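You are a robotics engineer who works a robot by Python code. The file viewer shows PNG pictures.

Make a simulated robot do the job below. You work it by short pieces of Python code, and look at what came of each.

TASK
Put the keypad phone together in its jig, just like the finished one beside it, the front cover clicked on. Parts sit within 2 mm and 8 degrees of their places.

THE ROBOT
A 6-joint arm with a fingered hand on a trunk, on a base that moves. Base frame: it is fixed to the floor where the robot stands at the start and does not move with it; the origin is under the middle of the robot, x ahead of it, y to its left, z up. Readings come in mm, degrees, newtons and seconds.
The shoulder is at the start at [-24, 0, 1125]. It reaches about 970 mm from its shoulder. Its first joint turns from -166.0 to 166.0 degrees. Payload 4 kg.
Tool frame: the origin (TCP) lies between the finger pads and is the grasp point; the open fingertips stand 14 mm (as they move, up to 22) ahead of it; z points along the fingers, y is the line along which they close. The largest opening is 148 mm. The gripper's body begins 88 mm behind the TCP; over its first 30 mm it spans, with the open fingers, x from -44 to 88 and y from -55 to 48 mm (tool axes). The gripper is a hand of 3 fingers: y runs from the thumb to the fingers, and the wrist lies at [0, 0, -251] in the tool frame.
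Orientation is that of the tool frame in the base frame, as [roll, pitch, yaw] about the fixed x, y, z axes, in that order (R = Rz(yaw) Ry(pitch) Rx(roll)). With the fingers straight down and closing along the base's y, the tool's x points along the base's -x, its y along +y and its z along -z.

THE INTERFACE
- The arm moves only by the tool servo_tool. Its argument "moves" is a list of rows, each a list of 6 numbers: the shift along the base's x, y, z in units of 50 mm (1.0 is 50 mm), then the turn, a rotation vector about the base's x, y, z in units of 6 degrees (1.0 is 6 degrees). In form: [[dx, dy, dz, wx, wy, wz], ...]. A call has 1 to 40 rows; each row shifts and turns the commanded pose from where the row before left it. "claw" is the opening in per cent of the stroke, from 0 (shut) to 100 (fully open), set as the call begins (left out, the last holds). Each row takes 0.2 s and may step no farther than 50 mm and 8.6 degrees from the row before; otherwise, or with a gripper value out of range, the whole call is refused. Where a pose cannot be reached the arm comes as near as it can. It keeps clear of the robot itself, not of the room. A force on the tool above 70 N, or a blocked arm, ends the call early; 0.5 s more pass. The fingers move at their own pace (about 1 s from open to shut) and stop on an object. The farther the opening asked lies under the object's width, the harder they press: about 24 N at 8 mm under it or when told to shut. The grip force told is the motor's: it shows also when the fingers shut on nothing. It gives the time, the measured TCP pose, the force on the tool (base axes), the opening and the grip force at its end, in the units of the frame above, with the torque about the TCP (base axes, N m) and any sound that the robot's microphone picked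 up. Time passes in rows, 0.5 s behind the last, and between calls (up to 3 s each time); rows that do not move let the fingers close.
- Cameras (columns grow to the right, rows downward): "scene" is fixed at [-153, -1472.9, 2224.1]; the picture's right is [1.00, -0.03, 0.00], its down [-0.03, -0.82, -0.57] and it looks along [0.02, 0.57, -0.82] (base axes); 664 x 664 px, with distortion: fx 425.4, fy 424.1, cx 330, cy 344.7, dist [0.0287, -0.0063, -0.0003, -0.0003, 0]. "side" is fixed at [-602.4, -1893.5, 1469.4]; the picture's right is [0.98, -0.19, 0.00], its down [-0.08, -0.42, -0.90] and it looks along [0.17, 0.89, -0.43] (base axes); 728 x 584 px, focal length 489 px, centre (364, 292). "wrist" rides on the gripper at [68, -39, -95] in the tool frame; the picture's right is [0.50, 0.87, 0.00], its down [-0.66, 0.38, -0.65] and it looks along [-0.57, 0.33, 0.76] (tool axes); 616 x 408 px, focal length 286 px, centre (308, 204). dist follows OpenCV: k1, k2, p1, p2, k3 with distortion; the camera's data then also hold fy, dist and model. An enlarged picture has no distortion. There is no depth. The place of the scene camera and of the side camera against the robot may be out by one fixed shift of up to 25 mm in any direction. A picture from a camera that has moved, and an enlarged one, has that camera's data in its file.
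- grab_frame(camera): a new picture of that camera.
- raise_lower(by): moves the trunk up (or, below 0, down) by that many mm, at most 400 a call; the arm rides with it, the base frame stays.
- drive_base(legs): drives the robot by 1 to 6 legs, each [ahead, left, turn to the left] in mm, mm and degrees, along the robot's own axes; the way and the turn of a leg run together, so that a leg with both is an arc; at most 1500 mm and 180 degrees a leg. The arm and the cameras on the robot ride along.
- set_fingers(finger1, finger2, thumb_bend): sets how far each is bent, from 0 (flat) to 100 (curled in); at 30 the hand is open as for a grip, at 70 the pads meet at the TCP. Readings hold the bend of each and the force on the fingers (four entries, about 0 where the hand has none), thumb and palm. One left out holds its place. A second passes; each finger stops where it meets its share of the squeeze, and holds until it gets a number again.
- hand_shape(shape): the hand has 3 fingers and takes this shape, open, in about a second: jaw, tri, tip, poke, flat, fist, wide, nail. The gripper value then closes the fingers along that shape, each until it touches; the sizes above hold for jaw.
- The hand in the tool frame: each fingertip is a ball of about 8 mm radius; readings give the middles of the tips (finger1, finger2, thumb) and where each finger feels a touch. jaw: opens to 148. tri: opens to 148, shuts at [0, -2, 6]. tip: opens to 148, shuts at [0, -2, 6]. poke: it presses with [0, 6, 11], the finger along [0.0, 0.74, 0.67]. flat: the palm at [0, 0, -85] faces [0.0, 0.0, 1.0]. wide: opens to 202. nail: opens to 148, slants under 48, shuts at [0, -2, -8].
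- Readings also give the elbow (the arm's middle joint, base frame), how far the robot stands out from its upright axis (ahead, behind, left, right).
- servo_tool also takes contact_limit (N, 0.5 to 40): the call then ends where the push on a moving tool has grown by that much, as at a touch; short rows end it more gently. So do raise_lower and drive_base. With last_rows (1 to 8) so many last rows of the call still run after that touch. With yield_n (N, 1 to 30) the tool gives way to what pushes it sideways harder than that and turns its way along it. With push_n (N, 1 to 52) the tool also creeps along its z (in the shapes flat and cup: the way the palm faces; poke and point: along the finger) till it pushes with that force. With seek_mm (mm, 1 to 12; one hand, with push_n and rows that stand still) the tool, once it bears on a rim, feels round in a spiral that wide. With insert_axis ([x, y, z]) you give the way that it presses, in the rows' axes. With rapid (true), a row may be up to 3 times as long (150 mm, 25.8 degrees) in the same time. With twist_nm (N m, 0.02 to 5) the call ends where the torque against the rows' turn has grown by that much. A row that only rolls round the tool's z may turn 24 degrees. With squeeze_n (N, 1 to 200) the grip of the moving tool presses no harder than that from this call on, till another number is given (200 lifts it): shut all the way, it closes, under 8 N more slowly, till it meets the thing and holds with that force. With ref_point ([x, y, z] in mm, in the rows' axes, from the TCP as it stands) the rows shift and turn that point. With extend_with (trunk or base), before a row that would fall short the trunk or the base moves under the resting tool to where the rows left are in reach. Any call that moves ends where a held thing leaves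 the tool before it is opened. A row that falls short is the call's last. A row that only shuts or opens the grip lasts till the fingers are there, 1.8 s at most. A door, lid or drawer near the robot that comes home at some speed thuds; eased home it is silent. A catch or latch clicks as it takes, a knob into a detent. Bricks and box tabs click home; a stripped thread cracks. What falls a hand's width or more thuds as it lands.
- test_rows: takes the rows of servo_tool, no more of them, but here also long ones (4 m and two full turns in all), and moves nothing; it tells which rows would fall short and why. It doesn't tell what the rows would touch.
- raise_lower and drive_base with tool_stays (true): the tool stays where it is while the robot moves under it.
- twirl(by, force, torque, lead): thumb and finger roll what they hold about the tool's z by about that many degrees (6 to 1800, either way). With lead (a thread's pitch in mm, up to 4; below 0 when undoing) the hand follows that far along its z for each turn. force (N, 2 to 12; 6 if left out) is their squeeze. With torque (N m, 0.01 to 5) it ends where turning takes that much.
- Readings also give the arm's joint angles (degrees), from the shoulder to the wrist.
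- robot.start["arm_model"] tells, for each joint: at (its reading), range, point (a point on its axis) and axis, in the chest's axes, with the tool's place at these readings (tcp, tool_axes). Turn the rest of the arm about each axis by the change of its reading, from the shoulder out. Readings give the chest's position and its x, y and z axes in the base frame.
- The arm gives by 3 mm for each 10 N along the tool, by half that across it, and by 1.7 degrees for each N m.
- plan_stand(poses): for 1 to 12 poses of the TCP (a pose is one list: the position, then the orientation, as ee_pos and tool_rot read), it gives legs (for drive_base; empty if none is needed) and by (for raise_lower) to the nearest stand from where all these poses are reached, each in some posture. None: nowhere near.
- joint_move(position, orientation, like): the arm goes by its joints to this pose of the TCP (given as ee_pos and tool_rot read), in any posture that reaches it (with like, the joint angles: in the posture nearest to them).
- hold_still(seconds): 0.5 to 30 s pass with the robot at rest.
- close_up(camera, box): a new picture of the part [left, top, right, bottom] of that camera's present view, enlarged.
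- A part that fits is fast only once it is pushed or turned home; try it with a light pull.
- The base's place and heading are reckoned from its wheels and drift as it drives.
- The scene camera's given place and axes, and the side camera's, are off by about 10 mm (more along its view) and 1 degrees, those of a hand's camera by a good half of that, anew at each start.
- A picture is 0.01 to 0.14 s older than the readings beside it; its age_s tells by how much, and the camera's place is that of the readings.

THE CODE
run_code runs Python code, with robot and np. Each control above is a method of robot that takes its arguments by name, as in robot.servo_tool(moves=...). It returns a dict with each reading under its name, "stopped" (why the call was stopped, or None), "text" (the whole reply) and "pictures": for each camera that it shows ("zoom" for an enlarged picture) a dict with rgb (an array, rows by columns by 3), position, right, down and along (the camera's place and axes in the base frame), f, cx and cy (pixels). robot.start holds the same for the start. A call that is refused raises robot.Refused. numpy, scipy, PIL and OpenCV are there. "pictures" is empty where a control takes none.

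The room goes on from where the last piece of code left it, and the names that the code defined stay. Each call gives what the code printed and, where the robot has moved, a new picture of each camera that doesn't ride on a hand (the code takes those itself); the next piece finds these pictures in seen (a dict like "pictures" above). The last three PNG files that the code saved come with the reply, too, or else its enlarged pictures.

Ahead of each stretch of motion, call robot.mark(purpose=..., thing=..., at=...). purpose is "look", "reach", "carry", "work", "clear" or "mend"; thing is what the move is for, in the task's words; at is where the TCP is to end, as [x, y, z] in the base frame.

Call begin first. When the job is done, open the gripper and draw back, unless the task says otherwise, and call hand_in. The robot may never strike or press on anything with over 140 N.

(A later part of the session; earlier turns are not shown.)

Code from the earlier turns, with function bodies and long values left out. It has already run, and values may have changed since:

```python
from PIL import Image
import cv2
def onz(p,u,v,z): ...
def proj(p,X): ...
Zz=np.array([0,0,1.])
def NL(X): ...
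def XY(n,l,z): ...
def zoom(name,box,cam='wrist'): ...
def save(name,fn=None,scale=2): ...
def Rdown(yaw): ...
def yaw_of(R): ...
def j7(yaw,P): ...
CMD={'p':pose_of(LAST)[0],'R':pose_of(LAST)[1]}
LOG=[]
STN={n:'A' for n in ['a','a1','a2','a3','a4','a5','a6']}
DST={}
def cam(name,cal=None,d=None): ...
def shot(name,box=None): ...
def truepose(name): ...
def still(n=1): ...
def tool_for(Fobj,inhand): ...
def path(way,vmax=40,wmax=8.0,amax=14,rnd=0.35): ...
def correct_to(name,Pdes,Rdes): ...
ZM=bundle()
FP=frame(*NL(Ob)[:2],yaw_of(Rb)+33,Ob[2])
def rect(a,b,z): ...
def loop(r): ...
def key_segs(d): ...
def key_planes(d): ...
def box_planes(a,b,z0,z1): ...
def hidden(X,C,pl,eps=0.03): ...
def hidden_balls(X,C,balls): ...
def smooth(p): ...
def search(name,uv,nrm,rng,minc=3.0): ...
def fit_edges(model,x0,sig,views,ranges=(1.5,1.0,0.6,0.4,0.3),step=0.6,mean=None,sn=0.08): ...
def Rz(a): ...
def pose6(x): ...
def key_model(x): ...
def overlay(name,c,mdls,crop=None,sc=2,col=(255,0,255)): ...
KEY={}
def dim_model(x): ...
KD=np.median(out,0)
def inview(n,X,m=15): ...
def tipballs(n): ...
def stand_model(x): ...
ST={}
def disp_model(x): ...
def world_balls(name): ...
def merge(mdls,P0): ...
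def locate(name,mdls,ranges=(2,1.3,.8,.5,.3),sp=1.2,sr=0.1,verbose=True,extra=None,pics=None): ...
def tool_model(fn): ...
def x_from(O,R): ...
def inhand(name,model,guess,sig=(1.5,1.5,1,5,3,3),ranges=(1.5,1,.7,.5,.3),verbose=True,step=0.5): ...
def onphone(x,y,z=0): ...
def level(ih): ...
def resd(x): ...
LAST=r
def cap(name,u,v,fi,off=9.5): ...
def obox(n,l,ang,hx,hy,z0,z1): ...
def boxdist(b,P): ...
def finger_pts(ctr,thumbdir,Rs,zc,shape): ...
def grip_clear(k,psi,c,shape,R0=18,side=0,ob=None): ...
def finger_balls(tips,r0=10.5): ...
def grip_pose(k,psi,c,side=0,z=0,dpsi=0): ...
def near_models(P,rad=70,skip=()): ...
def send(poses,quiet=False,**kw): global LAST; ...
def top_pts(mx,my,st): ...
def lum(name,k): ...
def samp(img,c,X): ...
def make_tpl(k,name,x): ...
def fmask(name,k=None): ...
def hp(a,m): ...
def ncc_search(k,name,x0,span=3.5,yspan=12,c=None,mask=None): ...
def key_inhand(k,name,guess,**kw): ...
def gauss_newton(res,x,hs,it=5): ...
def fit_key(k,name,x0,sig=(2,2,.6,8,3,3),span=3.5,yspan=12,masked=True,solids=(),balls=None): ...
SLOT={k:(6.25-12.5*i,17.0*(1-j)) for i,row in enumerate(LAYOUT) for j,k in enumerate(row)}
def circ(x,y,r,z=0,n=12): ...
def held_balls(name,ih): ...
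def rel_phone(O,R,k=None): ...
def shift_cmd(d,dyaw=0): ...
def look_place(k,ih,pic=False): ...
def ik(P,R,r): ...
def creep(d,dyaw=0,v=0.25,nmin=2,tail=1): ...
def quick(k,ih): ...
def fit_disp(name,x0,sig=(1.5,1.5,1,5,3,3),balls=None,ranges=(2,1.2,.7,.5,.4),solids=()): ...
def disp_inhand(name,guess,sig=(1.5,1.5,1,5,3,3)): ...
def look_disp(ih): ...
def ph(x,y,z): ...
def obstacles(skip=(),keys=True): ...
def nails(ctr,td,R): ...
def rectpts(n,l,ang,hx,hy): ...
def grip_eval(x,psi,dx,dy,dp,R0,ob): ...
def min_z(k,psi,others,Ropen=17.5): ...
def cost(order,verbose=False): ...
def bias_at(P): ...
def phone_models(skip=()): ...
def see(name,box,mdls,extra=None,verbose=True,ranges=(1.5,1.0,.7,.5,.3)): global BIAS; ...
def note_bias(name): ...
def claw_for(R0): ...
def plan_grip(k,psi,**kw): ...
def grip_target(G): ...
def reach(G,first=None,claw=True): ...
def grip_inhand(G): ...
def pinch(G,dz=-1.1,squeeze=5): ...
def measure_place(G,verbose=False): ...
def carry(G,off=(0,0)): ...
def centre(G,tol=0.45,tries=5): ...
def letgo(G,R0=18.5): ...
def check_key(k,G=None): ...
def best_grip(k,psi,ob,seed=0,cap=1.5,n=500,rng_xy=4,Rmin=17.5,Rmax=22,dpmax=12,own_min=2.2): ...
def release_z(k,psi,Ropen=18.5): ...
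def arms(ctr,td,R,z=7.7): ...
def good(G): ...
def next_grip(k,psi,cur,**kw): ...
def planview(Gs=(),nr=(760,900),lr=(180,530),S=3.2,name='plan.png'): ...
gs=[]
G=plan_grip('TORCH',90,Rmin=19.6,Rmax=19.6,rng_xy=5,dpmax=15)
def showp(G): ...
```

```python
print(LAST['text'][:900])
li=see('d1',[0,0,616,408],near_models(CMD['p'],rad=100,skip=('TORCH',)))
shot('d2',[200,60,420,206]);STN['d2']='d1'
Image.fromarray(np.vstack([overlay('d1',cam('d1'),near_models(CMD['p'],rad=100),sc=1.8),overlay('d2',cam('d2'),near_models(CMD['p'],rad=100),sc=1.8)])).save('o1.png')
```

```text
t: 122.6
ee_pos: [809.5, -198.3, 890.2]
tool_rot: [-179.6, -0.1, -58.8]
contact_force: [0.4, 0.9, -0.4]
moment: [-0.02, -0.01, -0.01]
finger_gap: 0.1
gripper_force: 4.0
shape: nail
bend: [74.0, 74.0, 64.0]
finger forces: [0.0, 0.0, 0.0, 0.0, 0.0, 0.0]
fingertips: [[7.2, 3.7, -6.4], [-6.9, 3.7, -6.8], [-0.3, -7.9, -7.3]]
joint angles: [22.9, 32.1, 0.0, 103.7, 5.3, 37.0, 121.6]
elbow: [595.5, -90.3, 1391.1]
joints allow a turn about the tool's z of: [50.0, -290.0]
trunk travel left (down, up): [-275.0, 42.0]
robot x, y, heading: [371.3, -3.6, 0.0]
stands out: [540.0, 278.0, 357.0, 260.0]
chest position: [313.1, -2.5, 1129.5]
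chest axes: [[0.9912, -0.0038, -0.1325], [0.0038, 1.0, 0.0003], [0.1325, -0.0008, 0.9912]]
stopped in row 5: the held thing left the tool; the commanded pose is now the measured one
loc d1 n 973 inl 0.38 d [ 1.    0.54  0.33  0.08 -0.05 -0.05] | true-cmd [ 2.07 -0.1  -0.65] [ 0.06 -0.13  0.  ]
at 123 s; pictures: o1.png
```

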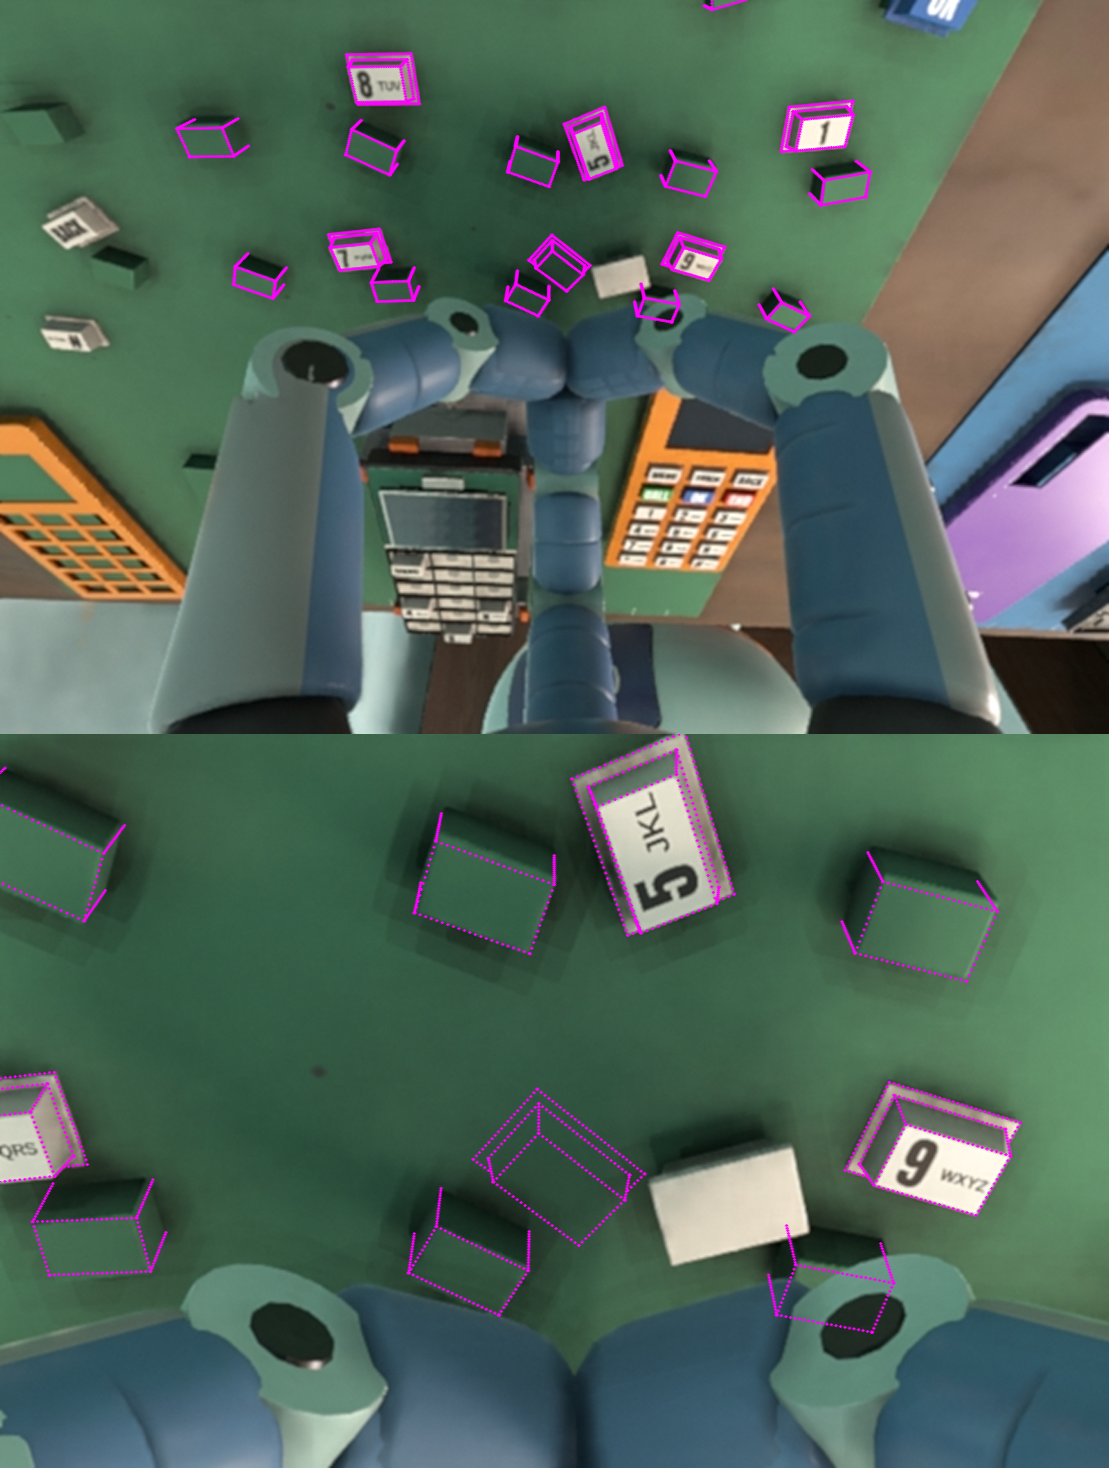

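```python
for i,(pose,kw,r) in enumerate(LOG):
    if r['t']>70 and r.get('shape')=='nail' and r['finger_gap']<16:
        print(i,r['t'],NL(np.array(r['ee_pos']))[:2].round(0),round(r['ee_pos'][2]-ZM,1),kw,'gap',r['finger_gap'],[r['finger forces'][j] for j in(0,1,4)],r['fingertips'],r.get('touch'),r['bend'])
print(KD)
print({k:v.round(1) for k,v in ST.items()})
```

```text
49 88.4 [737. 449.] 0.1 {'claw': 0, 'squeeze_n': 5} gap 9.9 [6.1, 6.0, 4.2] [[12.5, 6.3, -7.6], [-11.4, 5.4, -8.0], [-0.1, -13.4, -8.2]] [[7.5, 3.3, -1.6], [-8.5, 3.4, -1.1], [-4.2, -7.6, -2.1]] [72.0, 72.0, 61.0]
50 92.4 [637. 328.] 32.2 {} gap 9.9 [4.1, 4.2, 3.4] [[12.5, 6.3, -7.6], [-10.6, 6.4, -8.5], [-0.1, -13.4, -8.2]] [[8.2, 2.7, -0.6], [-6.9, 3.2, -1.9], [-4.3, -6.5, -1.2]] [72.0, 72.0, 61.0]
51 93.0 [636. 331.] 30.1 {} gap 9.9 [5.2, 5.9, 3.5] [[12.5, 6.3, -7.6], [-10.6, 6.4, -8.5], [-0.1, -13.4, -8.2]] [[6.7, 3.5, -1.3], [-7.6, 2.6, -1.1], [-4.8, -6.9, -1.8]] [72.0, 72.0, 61.0]
52 93.4 [637. 331.] 30.1 {} gap 10.0 [4.5, 7.4, 5.3] [[12.5, 6.3, -7.6], [-10.9, 6.0, -8.5], [-0.1, -13.4, -8.2]] [[7.0, 4.6, -1.8], [-7.4, 2.6, -1.0], [-3.7, -7.3, -0.9]] [72.0, 72.0, 61.0]
53 94.0 [638. 331.] 29.6 {} gap 10.0 [4.0, 6.4, 6.2] [[10.5, 6.6, -8.0], [-11.5, 6.2, -7.7], [-0.1, -13.4, -8.2]] [[6.8, 4.5, -1.1], [-7.9, 2.4, -0.5], [-2.9, -8.1, -1.1]] [72.0, 72.0, 61.0]
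57 99.4 [609. 205.] -0.5 {'claw': 0, 'squeeze_n': 5} gap 10.8 [6.0, 6.8, 5.4] [[12.4, 6.2, -7.7], [-11.8, 6.6, -8.3], [0.6, -13.5, -9.0]] [[6.7, 6.9, -1.4], [-7.1, 6.6, -0.6], [-1.3, -8.0, -2.4]] [72.0, 72.0, 61.0]
58 102.7 [632. 298.] 31.3 {} gap 9.0 [4.0, 4.8, 5.8] [[11.6, 7.4, -7.6], [-11.8, 6.6, -8.3], [0.1, -12.2, -7.5]] [[4.0, 7.9, -1.4], [-5.7, 6.4, -0.9], [-2.4, -8.0, -0.5]] [72.0, 72.0, 61.0]
59 103.1 [633. 297.] 31.4 {} gap 9.0 [4.4, 5.0, 5.7] [[11.6, 7.4, -7.6], [-11.8, 6.6, -8.3], [0.1, -12.2, -7.5]] [[4.1, 8.2, -1.7], [-6.1, 6.5, -0.9], [-2.9, -8.9, -0.6]] [72.0, 72.0, 61.0]
60 103.5 [635. 296.] 31.4 {} gap 9.0 [4.5, 5.2, 5.6] [[11.6, 7.4, -7.6], [-11.8, 6.6, -8.3], [0.1, -12.2, -7.5]] [[4.9, 7.5, -1.2], [-6.2, 6.3, -0.9], [-1.2, -7.4, -0.8]] [72.0, 72.0, 61.0]
61 104.1 [634. 297.] 32.2 {} gap 9.0 [4.5, 5.1, 5.7] [[11.6, 7.4, -7.6], [-11.8, 6.6, -8.3], [0.1, -12.2, -7.5]] [[5.2, 7.6, -1.3], [-5.7, 5.8, -0.3], [-1.6, -8.0, -0.3]] [72.0, 72.0, 61.0]
65 110.7 [605. 233.] 1.4 {'claw': 0, 'squeeze_n': 5} gap 9.6 [4.3, 5.1, 7.3] [[11.9, 5.8, -8.1], [-12.2, 5.6, -8.6], [-0.1, -12.3, -7.4]] [[5.0, 6.7, -1.2], [-6.4, 5.4, -0.5], [-0.9, -8.4, -2.7]] [72.0, 72.0, 61.0]
66 114.1 [609. 315.] 33.7 {} gap 9.1 [4.5, 4.9, 7.4] [[11.9, 5.8, -8.1], [-11.4, 6.4, -7.1], [-0.1, -12.3, -7.4]] [[5.4, 7.8, -1.4], [-5.9, 6.2, -0.7], [-1.9, -7.9, -2.4]] [72.0, 72.0, 61.0]
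67 114.5 [608. 314.] 34.1 {} gap 9.1 [4.3, 4.9, 7.4] [[11.9, 5.8, -8.1], [-11.4, 6.4, -7.1], [-0.1, -12.3, -7.4]] [[5.1, 7.8, -1.2], [-5.8, 5.7, -1.1], [-0.6, -8.3, -2.1]] [72.0, 72.0, 61.0]
68 115.3 [611. 314.] 33.6 {} gap 9.0 [4.6, 4.9, 7.0] [[11.9, 5.8, -8.1], [-11.4, 6.4, -7.1], [-0.1, -12.3, -7.4]] [[4.1, 7.8, -1.2], [-6.1, 5.9, -1.1], [-1.1, -7.9, -1.7]] [72.0, 72.0, 61.0]
69 115.6 [611. 314.] 33.5 {} gap 9.0 [4.6, 4.9, 7.1] [[11.9, 5.8, -8.1], [-11.4, 6.4, -7.1], [-0.1, -12.3, -7.4]] [[3.6, 8.1, -1.1], [-5.9, 5.6, -1.2], [-0.3, -7.9, -2.6]] [72.0, 72.0, 61.0]
73 121.3 [794. 274.] 0.1 {'claw': 0, 'squeeze_n': 5} gap 11.0 [5.7, 4.8, 4.2] [[12.4, 5.2, -8.3], [-10.7, 5.3, -8.0], [0.2, -12.7, -8.1]] [[6.0, 7.2, -1.7], [-5.9, 7.4, -1.1], [-4.0, -8.7, -2.4]] [72.0, 73.0, 60.0]
74 122.6 [787. 275.] 38.9 {} gap 0.1 [0.0, 0.0, 0.0] [[7.2, 3.7, -6.4], [-6.9, 3.7, -6.8], [-0.3, -7.9, -7.3]] None [74.0, 74.0, 64.0]
[5.29 7.52 1.03 4.15 6.39 3.64 5.9  6.21]
{(0, 0): array([786.7, 408.6, -23.8]), (0, 1): array([786.6, 368.6, -21.5]), (0, 2): array([786.6, 328.5,   6.5]), (0, 3): array([786.3, 288.6, -25.6]), (0, 4): array([785.7, 248.8,  -7.9]), (0, 5): array([785.9, 208.6, -22.4]), (1, 0): array([826.4, 408.4,   4.5]), (1, 1): array([826.1, 368.4,   4.9]), (1, 2): array([826.5, 328.4, -22.6]), (1, 3): array([825.9, 288.5, -15.8]), (1, 4): array([825.7, 248.4,  -9.8]), (1, 5): array([825.9, 208.4,  15.5]), (2, 0): array([866.4, 408.6,  -1. ]), (2, 1): array([866.5, 368.4,  -1.1]), (2, 2): array([866. , 328.3, -17.5]), (2, 3): array([866. , 288.2,  17.1]), (2, 4): array([865.8, 248.2,  18.1]), (2, 5): array([865.6, 208.6,  -9. ])}
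at 123 s; pictures: none, as the robot has not moved
```

```python
def full_model(x):
    O,R=pose6(x);return O,R,np.array(list(key_segs(KD))+loop(rect(KD[0],KD[1],0))),[key_planes(KD)]
c=cam('d2');cs=np.array([[651,1177],[793,1146],[809,1232],[673,1264]],float);cs[:,1]-=734;cs/=1.8
Pc=np.array([NL(onz(c,*u,ZM+6.21)) for u in cs]) if False else None
```

```text
at 123 s; pictures: none, as the robot has not moved
```

```python
Pc=np.array([NL(onz(c,*u,ZM+6.21)) for u in cs]);print(Pc,np.linalg.norm(Pc-np.roll(Pc,1,0),axis=1))
m=Pc.mean(0);d=(Pc[0]+Pc[1]-Pc[2]-Pc[3]);yw=np.degrees(np.arctan2(d[1],d[0]))
uv=proj(dict(cam('d1'),f=286.2,cx=308,cy=204),XY(*m))[0]
shot('d3',[uv[0]-52,uv[1]-34.5,uv[0]+52,uv[1]+34.5]);STN['d3']='d1'
xT,info=fit_edges(full_model,[m[0],m[1],ZM+6.21,yw,0,180],[1,1,.02,4,.01,.01],[('d3',cam('d3'),world_balls('d3'))],ranges=(1,.7,.5,.3),step=.4)
print(xT,info)
Image.fromarray(overlay('d3',cam('d3'),[full_model(xT)]+near_models(CMD['p'],skip=('TORCH',)),sc=1.8)).save('o1.png')
```

```text
[[798.1  270.18 857.54]
 [802.66 256.17 857.54]
 [792.77 252.67 857.54]
 [787.76 266.58 857.54]] [10.95 14.73 10.5  14.79]
[794.95 261.44 857.54  20.35  -0.   180.  ] {'n': 276, 'inl': 0.81, 'sd': array([0.01, 0.01, 0.02, 0.11, 0.01, 0.01])}
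at 123 s; pictures: o1.png
```

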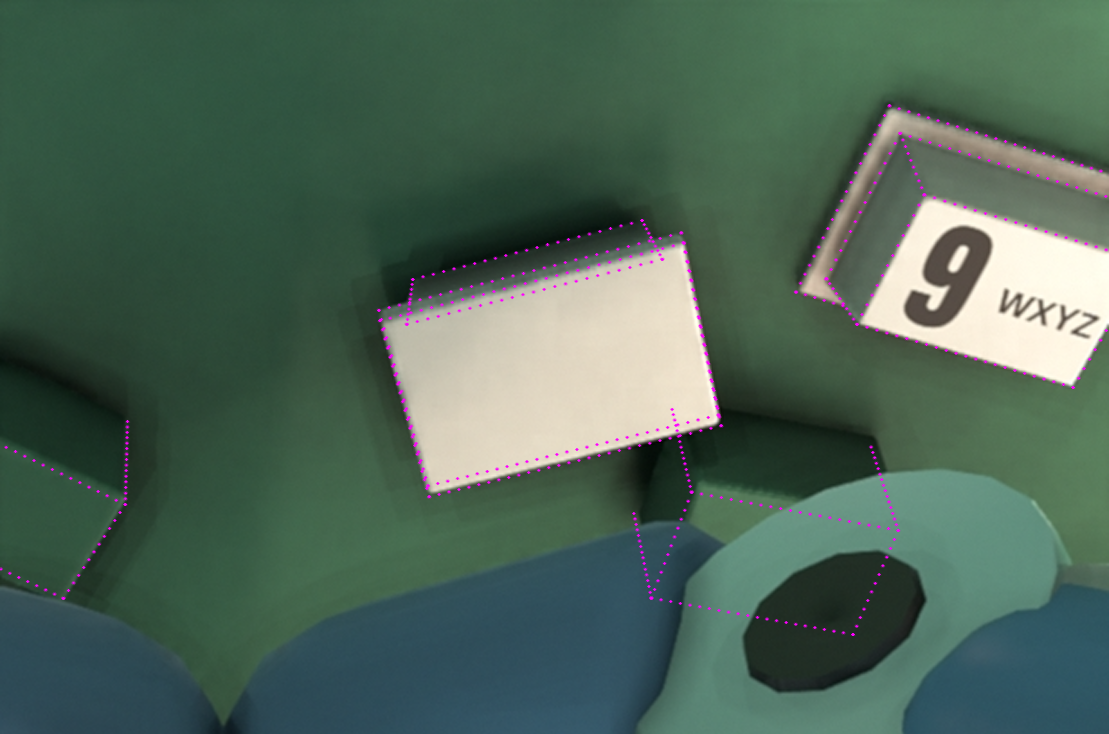

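```python
K0=KEY['TORCH'].copy()
for cand in [(811.7,256.3,-10),(809,258,0),(806.5,274.3,20),(808,268,20),(809,265,10),(775,268,0)]:
    KEY['TORCH']=np.array([cand[0],cand[1],ZM,cand[2],0,0]);print(cand)
    for psi in (0,180): plan_grip('TORCH',psi,n=400,rng_xy=5,dpmax=15)
KEY['TORCH']=np.array([xT[0],xT[1],ZM,xT[3],0,0]);print('as it lies')
for psi in (0,180,90,270): plan_grip('TORCH',psi,n=600,rng_xy=8,dpmax=20,Rmax=27,own_min=3)
```

```text
(811.7, 256.3, -10)
grip TORCH 0 [-3.7  3.3  0.5 19.7] own/pre/fin [ 2.3 -4.8 -4.3] st(0, 4) J7 -164
grip TORCH 180 [  2.   -2.3 -14.5  18.5] own/pre/fin [ 2.2 -2.6 -2.1] st(1, 4) J7 31
(809, 258, 0)
grip TORCH 0 [-1.9  4.9 -2.6 18. ] own/pre/fin [ 2.4 -4.3 -3.7] st(0, 3) J7 -171
grip TORCH 180 [-2.1 -0.6 -0.9 17.5] own/pre/fin [ 2.8 -4.2 -3.7] st(1, 3) J7 7
(806.5, 274.3, 20)
grip TORCH 0 [ 2.  -1.3  0.1 17.5] own/pre/fin [ 2.3 -6.1 -5.1] st(0, 3) J7 168
grip TORCH 180 [-1.3  1.9  0.2 17.5] own/pre/fin [ 2.3 -2.4 -1.6] 5 J7 -12
(808, 268, 20)
grip TORCH 0 [ 0.8  1.3 10.  17.5] own/pre/fin [ 3.1 -4.8 -3.8] st(1, 3) J7 158
grip TORCH 180 [ 0.8  2.2  6.2 18. ] own/pre/fin [ 3.4 -2.8 -2.3] st(0, 4) J7 -19
(809, 265, 10)
grip TORCH 0 [-0.6  1.3 -0.  17.5] own/pre/fin [ 3.2 -5.5 -4.3] 9 J7 177
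grip TORCH 180 [ 1.2  5.  15.  20.1] own/pre/fin [ 4.5 -3.2 -2.7] st(1, 4) J7 -18
(775, 268, 0)
grip TORCH 0 [  0.3   5.  -15.   17.5] own/pre/fin [ 2.2 -4.7 -1.7] fin J7 -157
grip TORCH 180 [-3.6  5.  15.  20.7] own/pre/fin [ 2.3 -4.6 -4.1] st(0, 3) J7 -7
as it lies
grip TORCH 0 [ 4.6  0.8 -0.1 19.3] own/pre/fin [ 3.3 -3.5 -3. ] 9 J7 167
grip TORCH 180 [  1.    1.7 -10.5  22.2] own/pre/fin [ 7.2 -2.1 -1.6] st(1, 4) J7 -3
grip TORCH 90 [ 1.9 -3.3 19.9 25.7] own/pre/fin [ 7.3 -3.9 -3.5] st(0, 4) J7 57
grip TORCH 270 [ 7.5  3.1  8.9 25.9] own/pre/fin [ 7.4 -1.1 -0.7] 9 J7 -112
at 123 s; pictures: none, as the robot has not moved
```

```python
def hand_clear(ctr,td,ob,R0=18):
    P=np.vstack([arms(ctr,td,R0),arms(ctr,td,12.7)]);return min([boxdist(b,P).min()-8 for b in ob.values() if np.hypot(*(b[0]-ctr))<55+b[2].max()]+[9])
ob=obstacles(skip=('TORCH',))
ns=np.arange(822,755,-4.);ls=np.arange(292,243,-4.)
print('      '+' '.join(f'{l:9.0f}' for l in ls))
for n in ns:
    row=[]
    for l in ls:
        tds=np.arange(0,120,6);cl=[hand_clear(np.array([n,l]),td,ob) for td in tds];i=np.argmax(cl)
        row.append(f'{cl[i]:4.1f}@{tds[i]:3d} ' if cl[i]>-0.8 else '    .    ')
    print(f'{n:5.0f}',' '.join(row))
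```

```text
292       288       284       280       276       272       268       264       260       256       252       248       244
  822     .         .         .         .         .         .         .         .         .         .         .         .         .    
  818     .         .         .         .         .         .         .         .         .         .         .         .         .    
  814     .         .         .         .         .         .         .         .         .         .         .         .         .    
  810     .         .         .         .         .         .         .         .         .         .         .         .         .    
  806     .         .         .         .         .         .         .         .         .         .         .         .         .    
  802     .         .         .         .         .         .         .         .         .         .         .         .         .    
  798     .         .         .         .         .     -0.4@ 60      .         .         .         .         .         .         .    
  794     .         .         .         .     -0.5@ 66  -0.6@ 66      .         .         .         .         .         .         .    
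  790     .         .         .         .         .         .         .         .         .         .         .         .         .    
  786     .         .         .         .         .         .         .         .         .         .         .         .         .    
  782     .         .         .         .         .         .         .         .         .         .         .         .         .    
  778     .         .         .         .         .         .         .         .         .         .         .         .         .    
  774     .         .         .      0.8@ 90   1.0@ 96      .         .         .         .         .         .         .         .    
  770     .         .     -0.0@ 84   2.4@ 84   1.9@ 90      .         .         .         .         .         .         .         .    
  766     .         .      0.2@ 90   3.4@ 90   1.1@ 96      .         .         .         .         .         .         .         .    
  762     .         .     -0.6@ 96   2.8@ 96   1.1@ 96      .         .         .         .         .         .         .         .    
  758     .         .         .      1.0@ 90   0.7@ 96      .         .         .         .         .         .         .         .
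at 123 s; pictures: none, as the robot has not moved
```

```python
ob0=obstacles(keys=False)
ns=np.arange(900,750,-2.);ls=np.arange(440,180,-2.);tds=np.arange(0,120,6)
A=np.array([np.vstack([arms(np.zeros(2),td,18),arms(np.zeros(2),td,12.7)]) for td in tds])
CL=np.full((len(ns),len(ls),len(tds)),9.)
for i,n in enumerate(ns):
    for b in ob0.values():
        js=np.where(np.hypot(b[0][0]-n,b[0][1]-ls)<58+b[2].max())[0]
        if len(js)==0: continue
        P=(A[None]+np.c_[np.full(len(js),n),ls[js],np.zeros(len(js))][:,None,None,:]).reshape(-1,3)
        CL[i,js]=np.minimum(CL[i,js],boxdist(b,P).reshape(len(js),len(tds),-1).min(2)-8)
planview(nr=(750,900),lr=(180,440),S=6,name='plan.png');im=np.array(Image.open('plan.png'))
for i,n in enumerate(ns):
    for j,l in enumerate(ls):
        k=CL[i,j].argmax();c=CL[i,j,k]
        if c>0:
            p=np.array([(440-l)*6,(900-n)*6]);a=np.radians(tds[k]);d=np.array([-np.sin(a),-np.cos(a)])*6
            col=(0,170,0) if c>1.2 else (230,170,0)
            cv2.circle(im,tuple(p.astype(int)),2,col,-1);cv2.line(im,tuple(p.astype(int)),tuple((p+d).astype(int)),col,1)
Image.fromarray(im).save('plan.png')
```

```text
at 123 s; pictures: plan.png
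```

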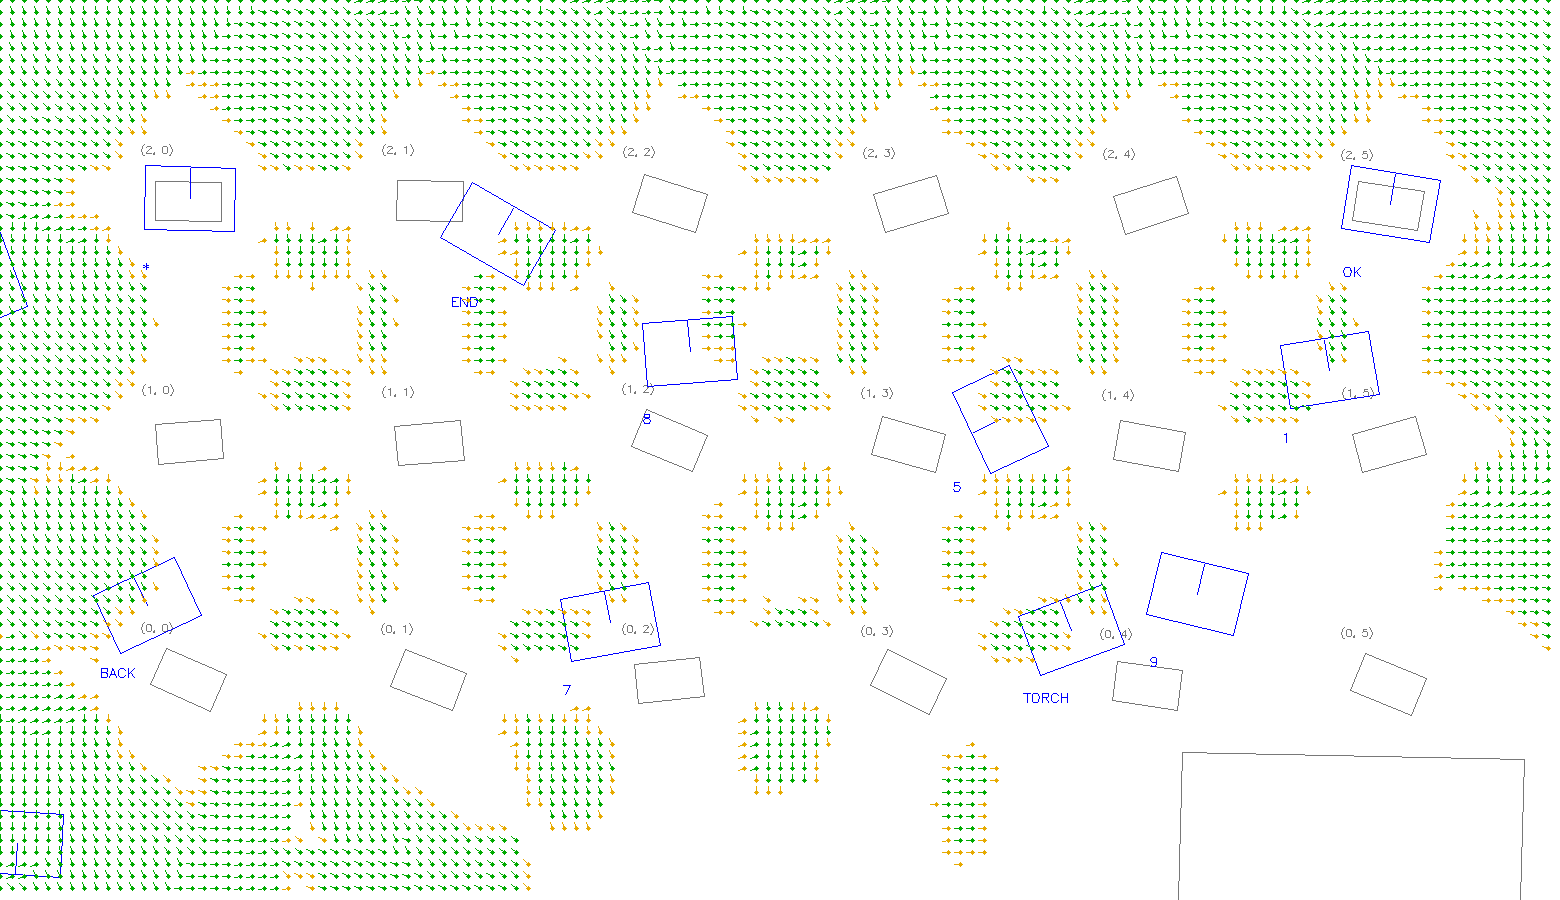

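```python
ODD={'TORCH':xT.copy()}
_obst=obstacles
def obstacles(skip=(),keys=True):
    ob=_obst(skip,keys)
    for k,x in ODD.items():
        if k in ob: ob[k]=obox(x[0],x[1],x[3],5.3,7.5,0,6.2)
    return ob
_near=near_models
def near_models(P,rad=70,skip=()): return _near(P,rad,tuple(skip)+tuple(ODD))
def arms(ctr,td,R,z=7.7):
    a=np.radians(td+np.array([0,120,-120]));u=np.c_[np.cos(a),np.sin(a)];s=np.linspace(0,1,8)
    dr=np.r_[21.5*s,21.5+7,21.5+14];dz=np.r_[7.6*s,8+7.5,8+18]
    P=ctr+u[:,None,:]*(R+dr)[None,:,None];return np.concatenate([P,np.broadcast_to((z+dz)[None,:,None],(3,len(dr),1))],-1).reshape(-1,3)
gs={}
for k in ['5','1','8','7','BACK']:
    for psi in (0,180): gs[k,psi]=plan_grip(k,psi,rng_xy=8,Rmax=26,dpmax=10)
planview([gs['5',180],gs['7',180]],S=4)
```

```text
grip 5 0 [ 2.3  8.   9.9 23.8] own/pre/fin [ 2.6 -1.7 -1.5] st(1, 3) J7 62
grip 5 180 [-2.2 -1.1 -0.  18.2] own/pre/fin [3.1 1.2 1.5] st(1, 3) J7 -108
grip 1 0 [ 5.3 -2.1 10.  25.5] own/pre/fin [ 7.4 -0.1  0.4] OK J7 163
grip 1 180 [-4.2  6.1 -6.1 22.6] own/pre/fin [2.3 1.6 1.5] st(1, 5) J7 -1
grip 8 0 [-1.7  3.2  0.1 17.6] own/pre/fin [ 2.2 -5.  -3.7] st(2, 2) J7 -172
grip 8 180 [ 1.9 -8.  -7.9 17.9] own/pre/fin [ 2.2 -4.1 -3.6] st(1, 2) J7 16
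grip 7 0 [ 8.  -1.5 10.  21.3] own/pre/fin [2.2 0.6 1.1] st(0, 2) J7 175
grip 7 180 [-2.3  6.7 -3.4 22. ] own/pre/fin [2.2 1.1 1.5] st(0, 2) J7 8
grip BACK 0 [ 3.7  0.7 -0.  18. ] own/pre/fin [2.5 1.9 1.5] st(0, 0) J7 178
grip BACK 180 [-2.5  0.1  0.1 22.7] own/pre/fin [ 8.2 -4.9 -5. ] st(0, 0) J7 -2
at 123 s; pictures: plan.png
```

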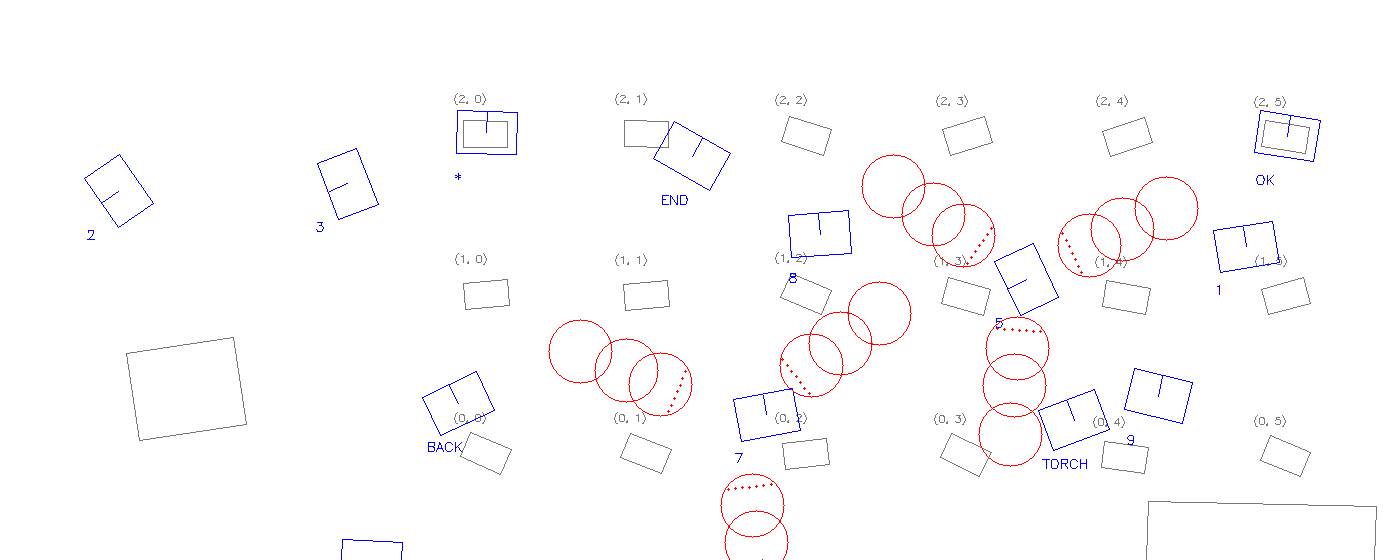

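```python
def grip_target(G):
    k=G['k'];ev=grip_eval(KEY[k],G['psi'],*G['p'],{});return XY(*ev[4],KEY[k][2]),Rdown(ev[5]+G.get('roll',0)-33+270)
def grip_inhand(G):
    psi=G['psi'];c=-2.6 if psi%180==0 else -0.5;Rb=Rdown(psi+G.get('roll',0)+270).T
    return Rb@(-c*np.array([np.cos(np.radians(psi)),np.sin(np.radians(psi)),0]))+[0.3,0,0.2],Rb
def j7s(G):
    for r in (0,120,-120):
        P,R=grip_target(dict(G,roll=r));print('  roll',r,'J7 grip',round(j7(yaw_of(R),P)),'place',round(j7(G['psi']+r-33+270,onphone(*SLOT[G['k']],0)[0])),'now',LAST['joint angles'][-1])
def carry(G,off=(0,0)):
    k=G['k'];z=G['zr']=release_z(k,G['psi']);G['off']=np.array(off,float)
    Pt,Rt=tool_for(onphone(SLOT[k][0]+off[0],SLOT[k][1]+off[1],0),level(G['ih']));Pt[2]=FP[0][2]+z
    robot.mark(purpose='carry',thing=f'key {k} into its pocket',at=Pt.tolist())
    Pc=Pt-bias_at(Pt);p0=CMD['p'].copy();R0=CMD['R'];H=ZM+47
    lift=[(p0+Zz*h,R0) for h in (1.5,3.5,7.5)];CMD['p']=lift[-1][0]
    poses=path([(np.r_[p0[:2],H-2],R0),(np.r_[Pc[:2],H],Rt),(Pc+Zz*(3 if z<4 else 1.2),Rt)],vmax=40,amax=12);CMD['p']=p0
    r=send(lift+poses+[(Pc+Zz*0.2,Rt)])
    if r['stopped']: return None
    return measure_place(G,True)
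G=gs['5',180];j7s(G);G['roll']=-120
reach(G,first=CMD['p']+Zz*3)
```

```text
roll 0 J7 grip -108 place 19 now 121.6
  roll 120 J7 grip 132 place -101 now 121.6
  roll -120 J7 grip 12 place 139 now 121.6
t 126.6 stop None NL [828.66 273.44  16.47] F [0.3, 0.0, 0.7] gap 20.0 gf 0.1 ff [0.0, 0.1, 0.1] tips [[16.1, 9.3, -7.5], [-15.8, 9.2, -8.4], [0.0, -18.2, -8.4]] touch None
loc m1 n 406 inl 0.34 d [ 0.96  0.43  0.35 -0.14  0.01 -0.02] | true-cmd [ 0.6   0.84 -1.  ] [ 0.38 -0.17 -0.14]
key 5 moved [-0.02  0.04  0.    0.25 -0.   -0.  ] 0.96 267
at 127 s; pictures: scene, side, o1.png
```

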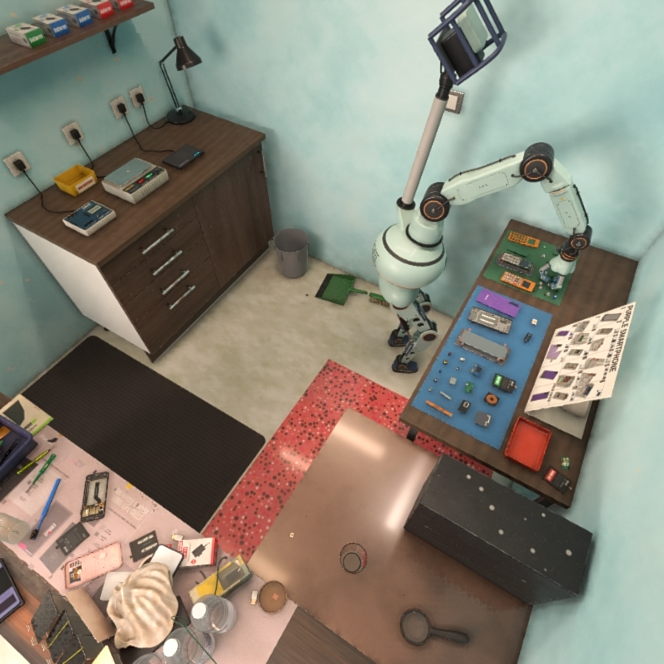

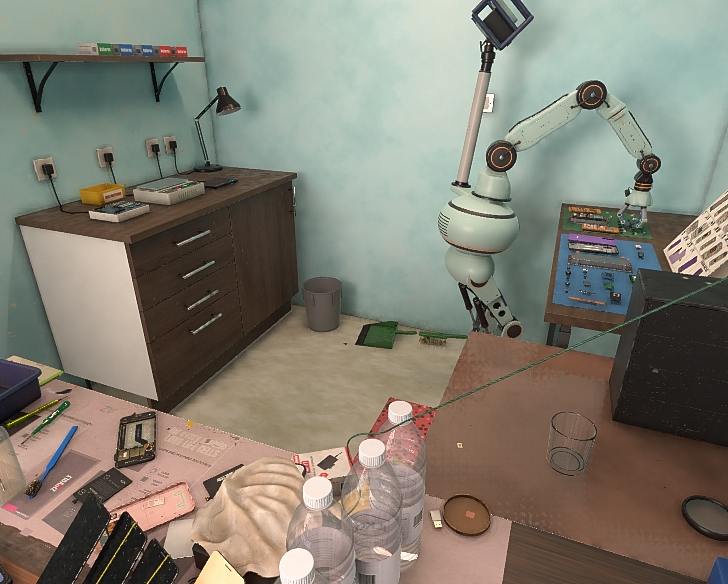

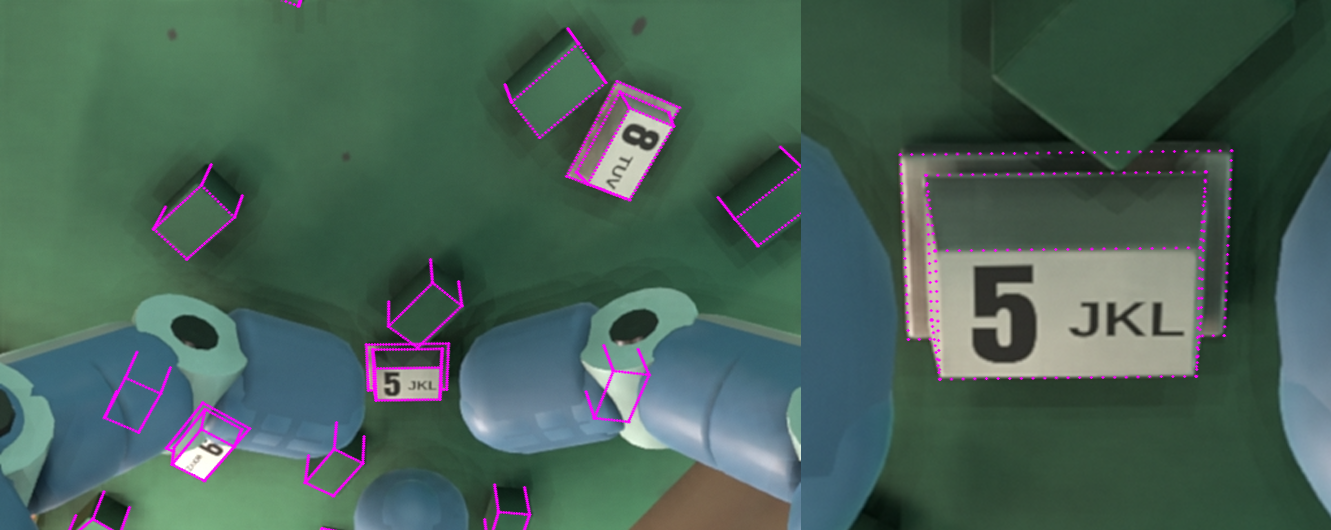

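```python
def pinch(G,dz=-1.3,squeeze=5,floor=True):
    k=G['k'];Pg,Rg=grip_target(G);Pt,Rt=truepose('m1')
    b=0.6*(Pt-CMD['p'])+0.4*bias_at(Pg);Pc=Pg-b+Zz*dz
    r=send([(Pc+Zz*h,Rg) for h in (12,6,2.2,0.5,0)])
    if floor:
        tch=r.get('touch') or [None]*3;on=sum(t is not None and t[2]>-3 for t in tch[:3]);ff=sum(r['finger forces'][i] for i in (0,1,4))
        if any(t is not None and t[2]<-4 for t in tch[:3]) and ff>4: print('a finger stands on something');return None
        if on<2 and ff<2.5: r=send([(Pc-Zz*1.0,Rg)])
    r=send(still(3),claw=0,squeeze_n=squeeze)
    shot('m3',[255,150,365,223]);DST['m3']=np.zeros(6)
    ih,x,info=key_inhand(k,'m3',grip_inhand(G),sig=(2,2,.25,10,2,2),yspan=24)
    Image.fromarray(overlay('m3',cam('m3'),[key_model(x)],sc=1.3)).save('o2.png')
    G['ih']=ih;G['info']=info;return info
pinch(G);print(good(G))
```

```text
t 127.8 stop None NL [831.54 275.07  -0.73] F [0.4, -1.0, 2.2] gap 20.4 gf 0.0 ff [1.0, 1.1, 0.3] tips [[14.4, 8.8, -8.1], [-16.6, 9.1, -8.6], [0.0, -18.2, -8.4]] touch [[14.6, 8.7, -1.5], [-16.3, 9.4, -0.6], [-0.5, -18.4, -1.1]]
t 128.8 stop None NL [831.38 275.32  -0.83] F [0.08, -0.28, 2.82] gap 11.1 gf 4.8 ff [5.6, 4.3, 4.0] tips [[11.0, 6.6, -7.8], [-12.1, 7.8, -8.9], [-0.4, -13.2, -8.5]] touch [[6.6, 5.8, -1.0], [-6.4, 4.3, -1.3], [-0.9, -7.2, -2.2]]
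in hand 5 [-2.66  1.92 -0.09] rot [-1.56 -2.31  0.28] {'ncc0': 0.79, 'ncc': 0.96, 'vis': 0.91, 'n': 117, 'inl': 0.79}
True
at 129 s; pictures: scene, side, o2.png
```

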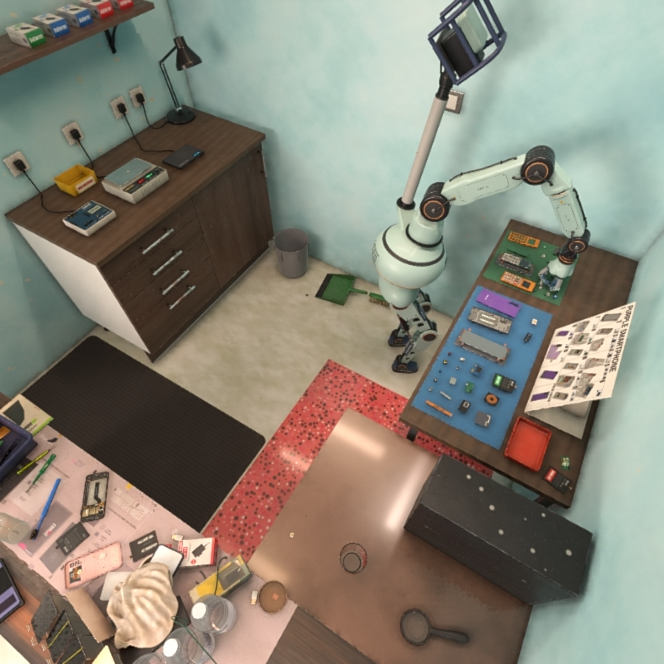

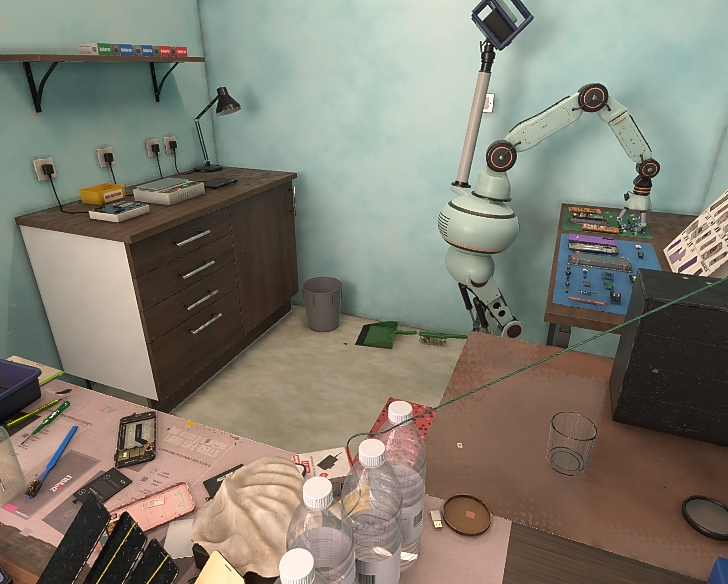

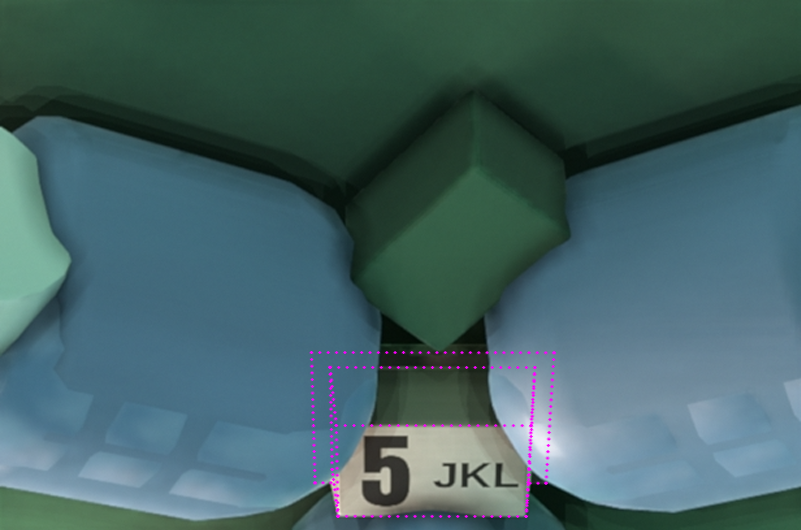

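```python
if carry(G): print(centre(G,tol=0.35));showp(G)
```

```text
t 131.1 stop stopped in row 10: the held thing left the tool; the commanded pose is now the measured one NL [794.72 281.08  43.47] F [-0.2, -0.3, 0.0] gap 0.2 gf 3.0 ff [0.0, 0.0, 0.1] tips [[6.4, 3.1, -7.9], [-6.6, 3.1, -8.1], [0.5, -8.1, -6.5]] touch None
at 131 s; pictures: scene, side
```

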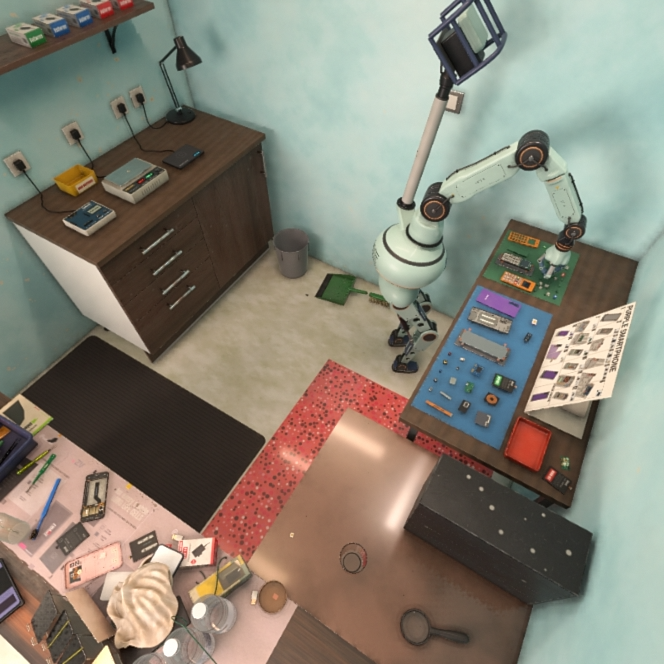

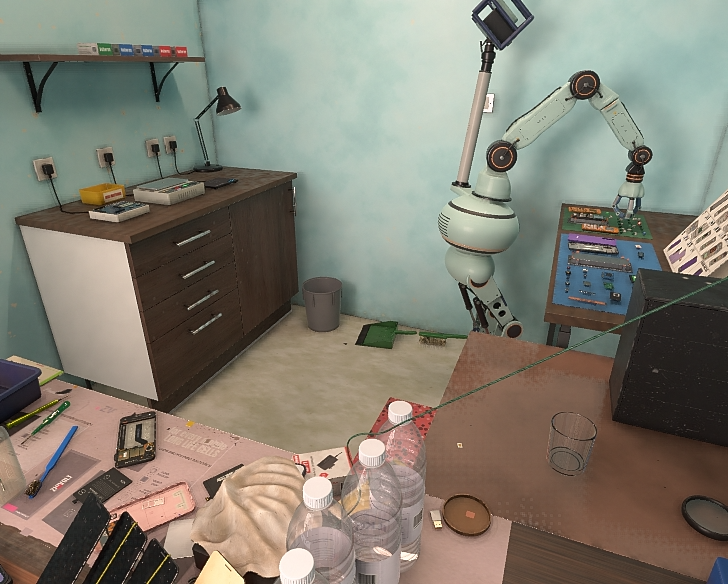

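```python
print(LAST['text'][:1200])
li=see('d1',[0,0,616,408],near_models(CMD['p'],rad=100,skip=('5',)))
Image.fromarray(overlay('d1',cam('d1'),near_models(CMD['p'],rad=100),sc=2)).save('o1.png')
zoom('z1',[535,235,595,295],'scene');save('z1')
```

```text
t: 131.1
ee_pos: [819.0, -199.3, 895.2]
tool_rot: [-180.0, -0.3, 31.8]
contact_force: [-0.2, -0.3, 0.0]
moment: [0.05, 0.02, -0.02]
finger_gap: 0.2
gripper_force: 3.0
shape: nail
bend: [74.0, 74.0, 64.0]
finger forces: [0.0, 0.0, 0.0, 0.1, 0.1, 0.1]
fingertips: [[6.4, 3.1, -7.9], [-6.6, 3.1, -8.1], [0.5, -8.1, -6.5]]
joint angles: [22.7, 32.3, 0.0, 101.3, 4.9, 39.3, 31.7]
elbow: [593.9, -91.9, 1390.6]
joints allow a turn about the tool's z of: [140.0, -200.0]
trunk travel left (down, up): [-275.0, 42.0]
robot x, y, heading: [371.3, -3.6, 0.0]
stands out: [516.0, 278.0, 357.0, 260.0]
chest position: [313.2, -2.6, 1129.5]
chest axes: [[0.9912, -0.0037, -0.1326], [0.0038, 1.0, 0.0004], [0.1326, -0.0009, 0.9912]]
stopped in row 10: the held thing left the tool; the commanded pose is now the measured one
loc d1 n 689 inl 0.36 d [ 1.12  1.42 -0.38 -0.07  0.03  0.04] | true-cmd [ 1.49 -0.65  1.67] [0.01 0.03 0.03]
at 131 s; pictures: o1.png, z1.png
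```

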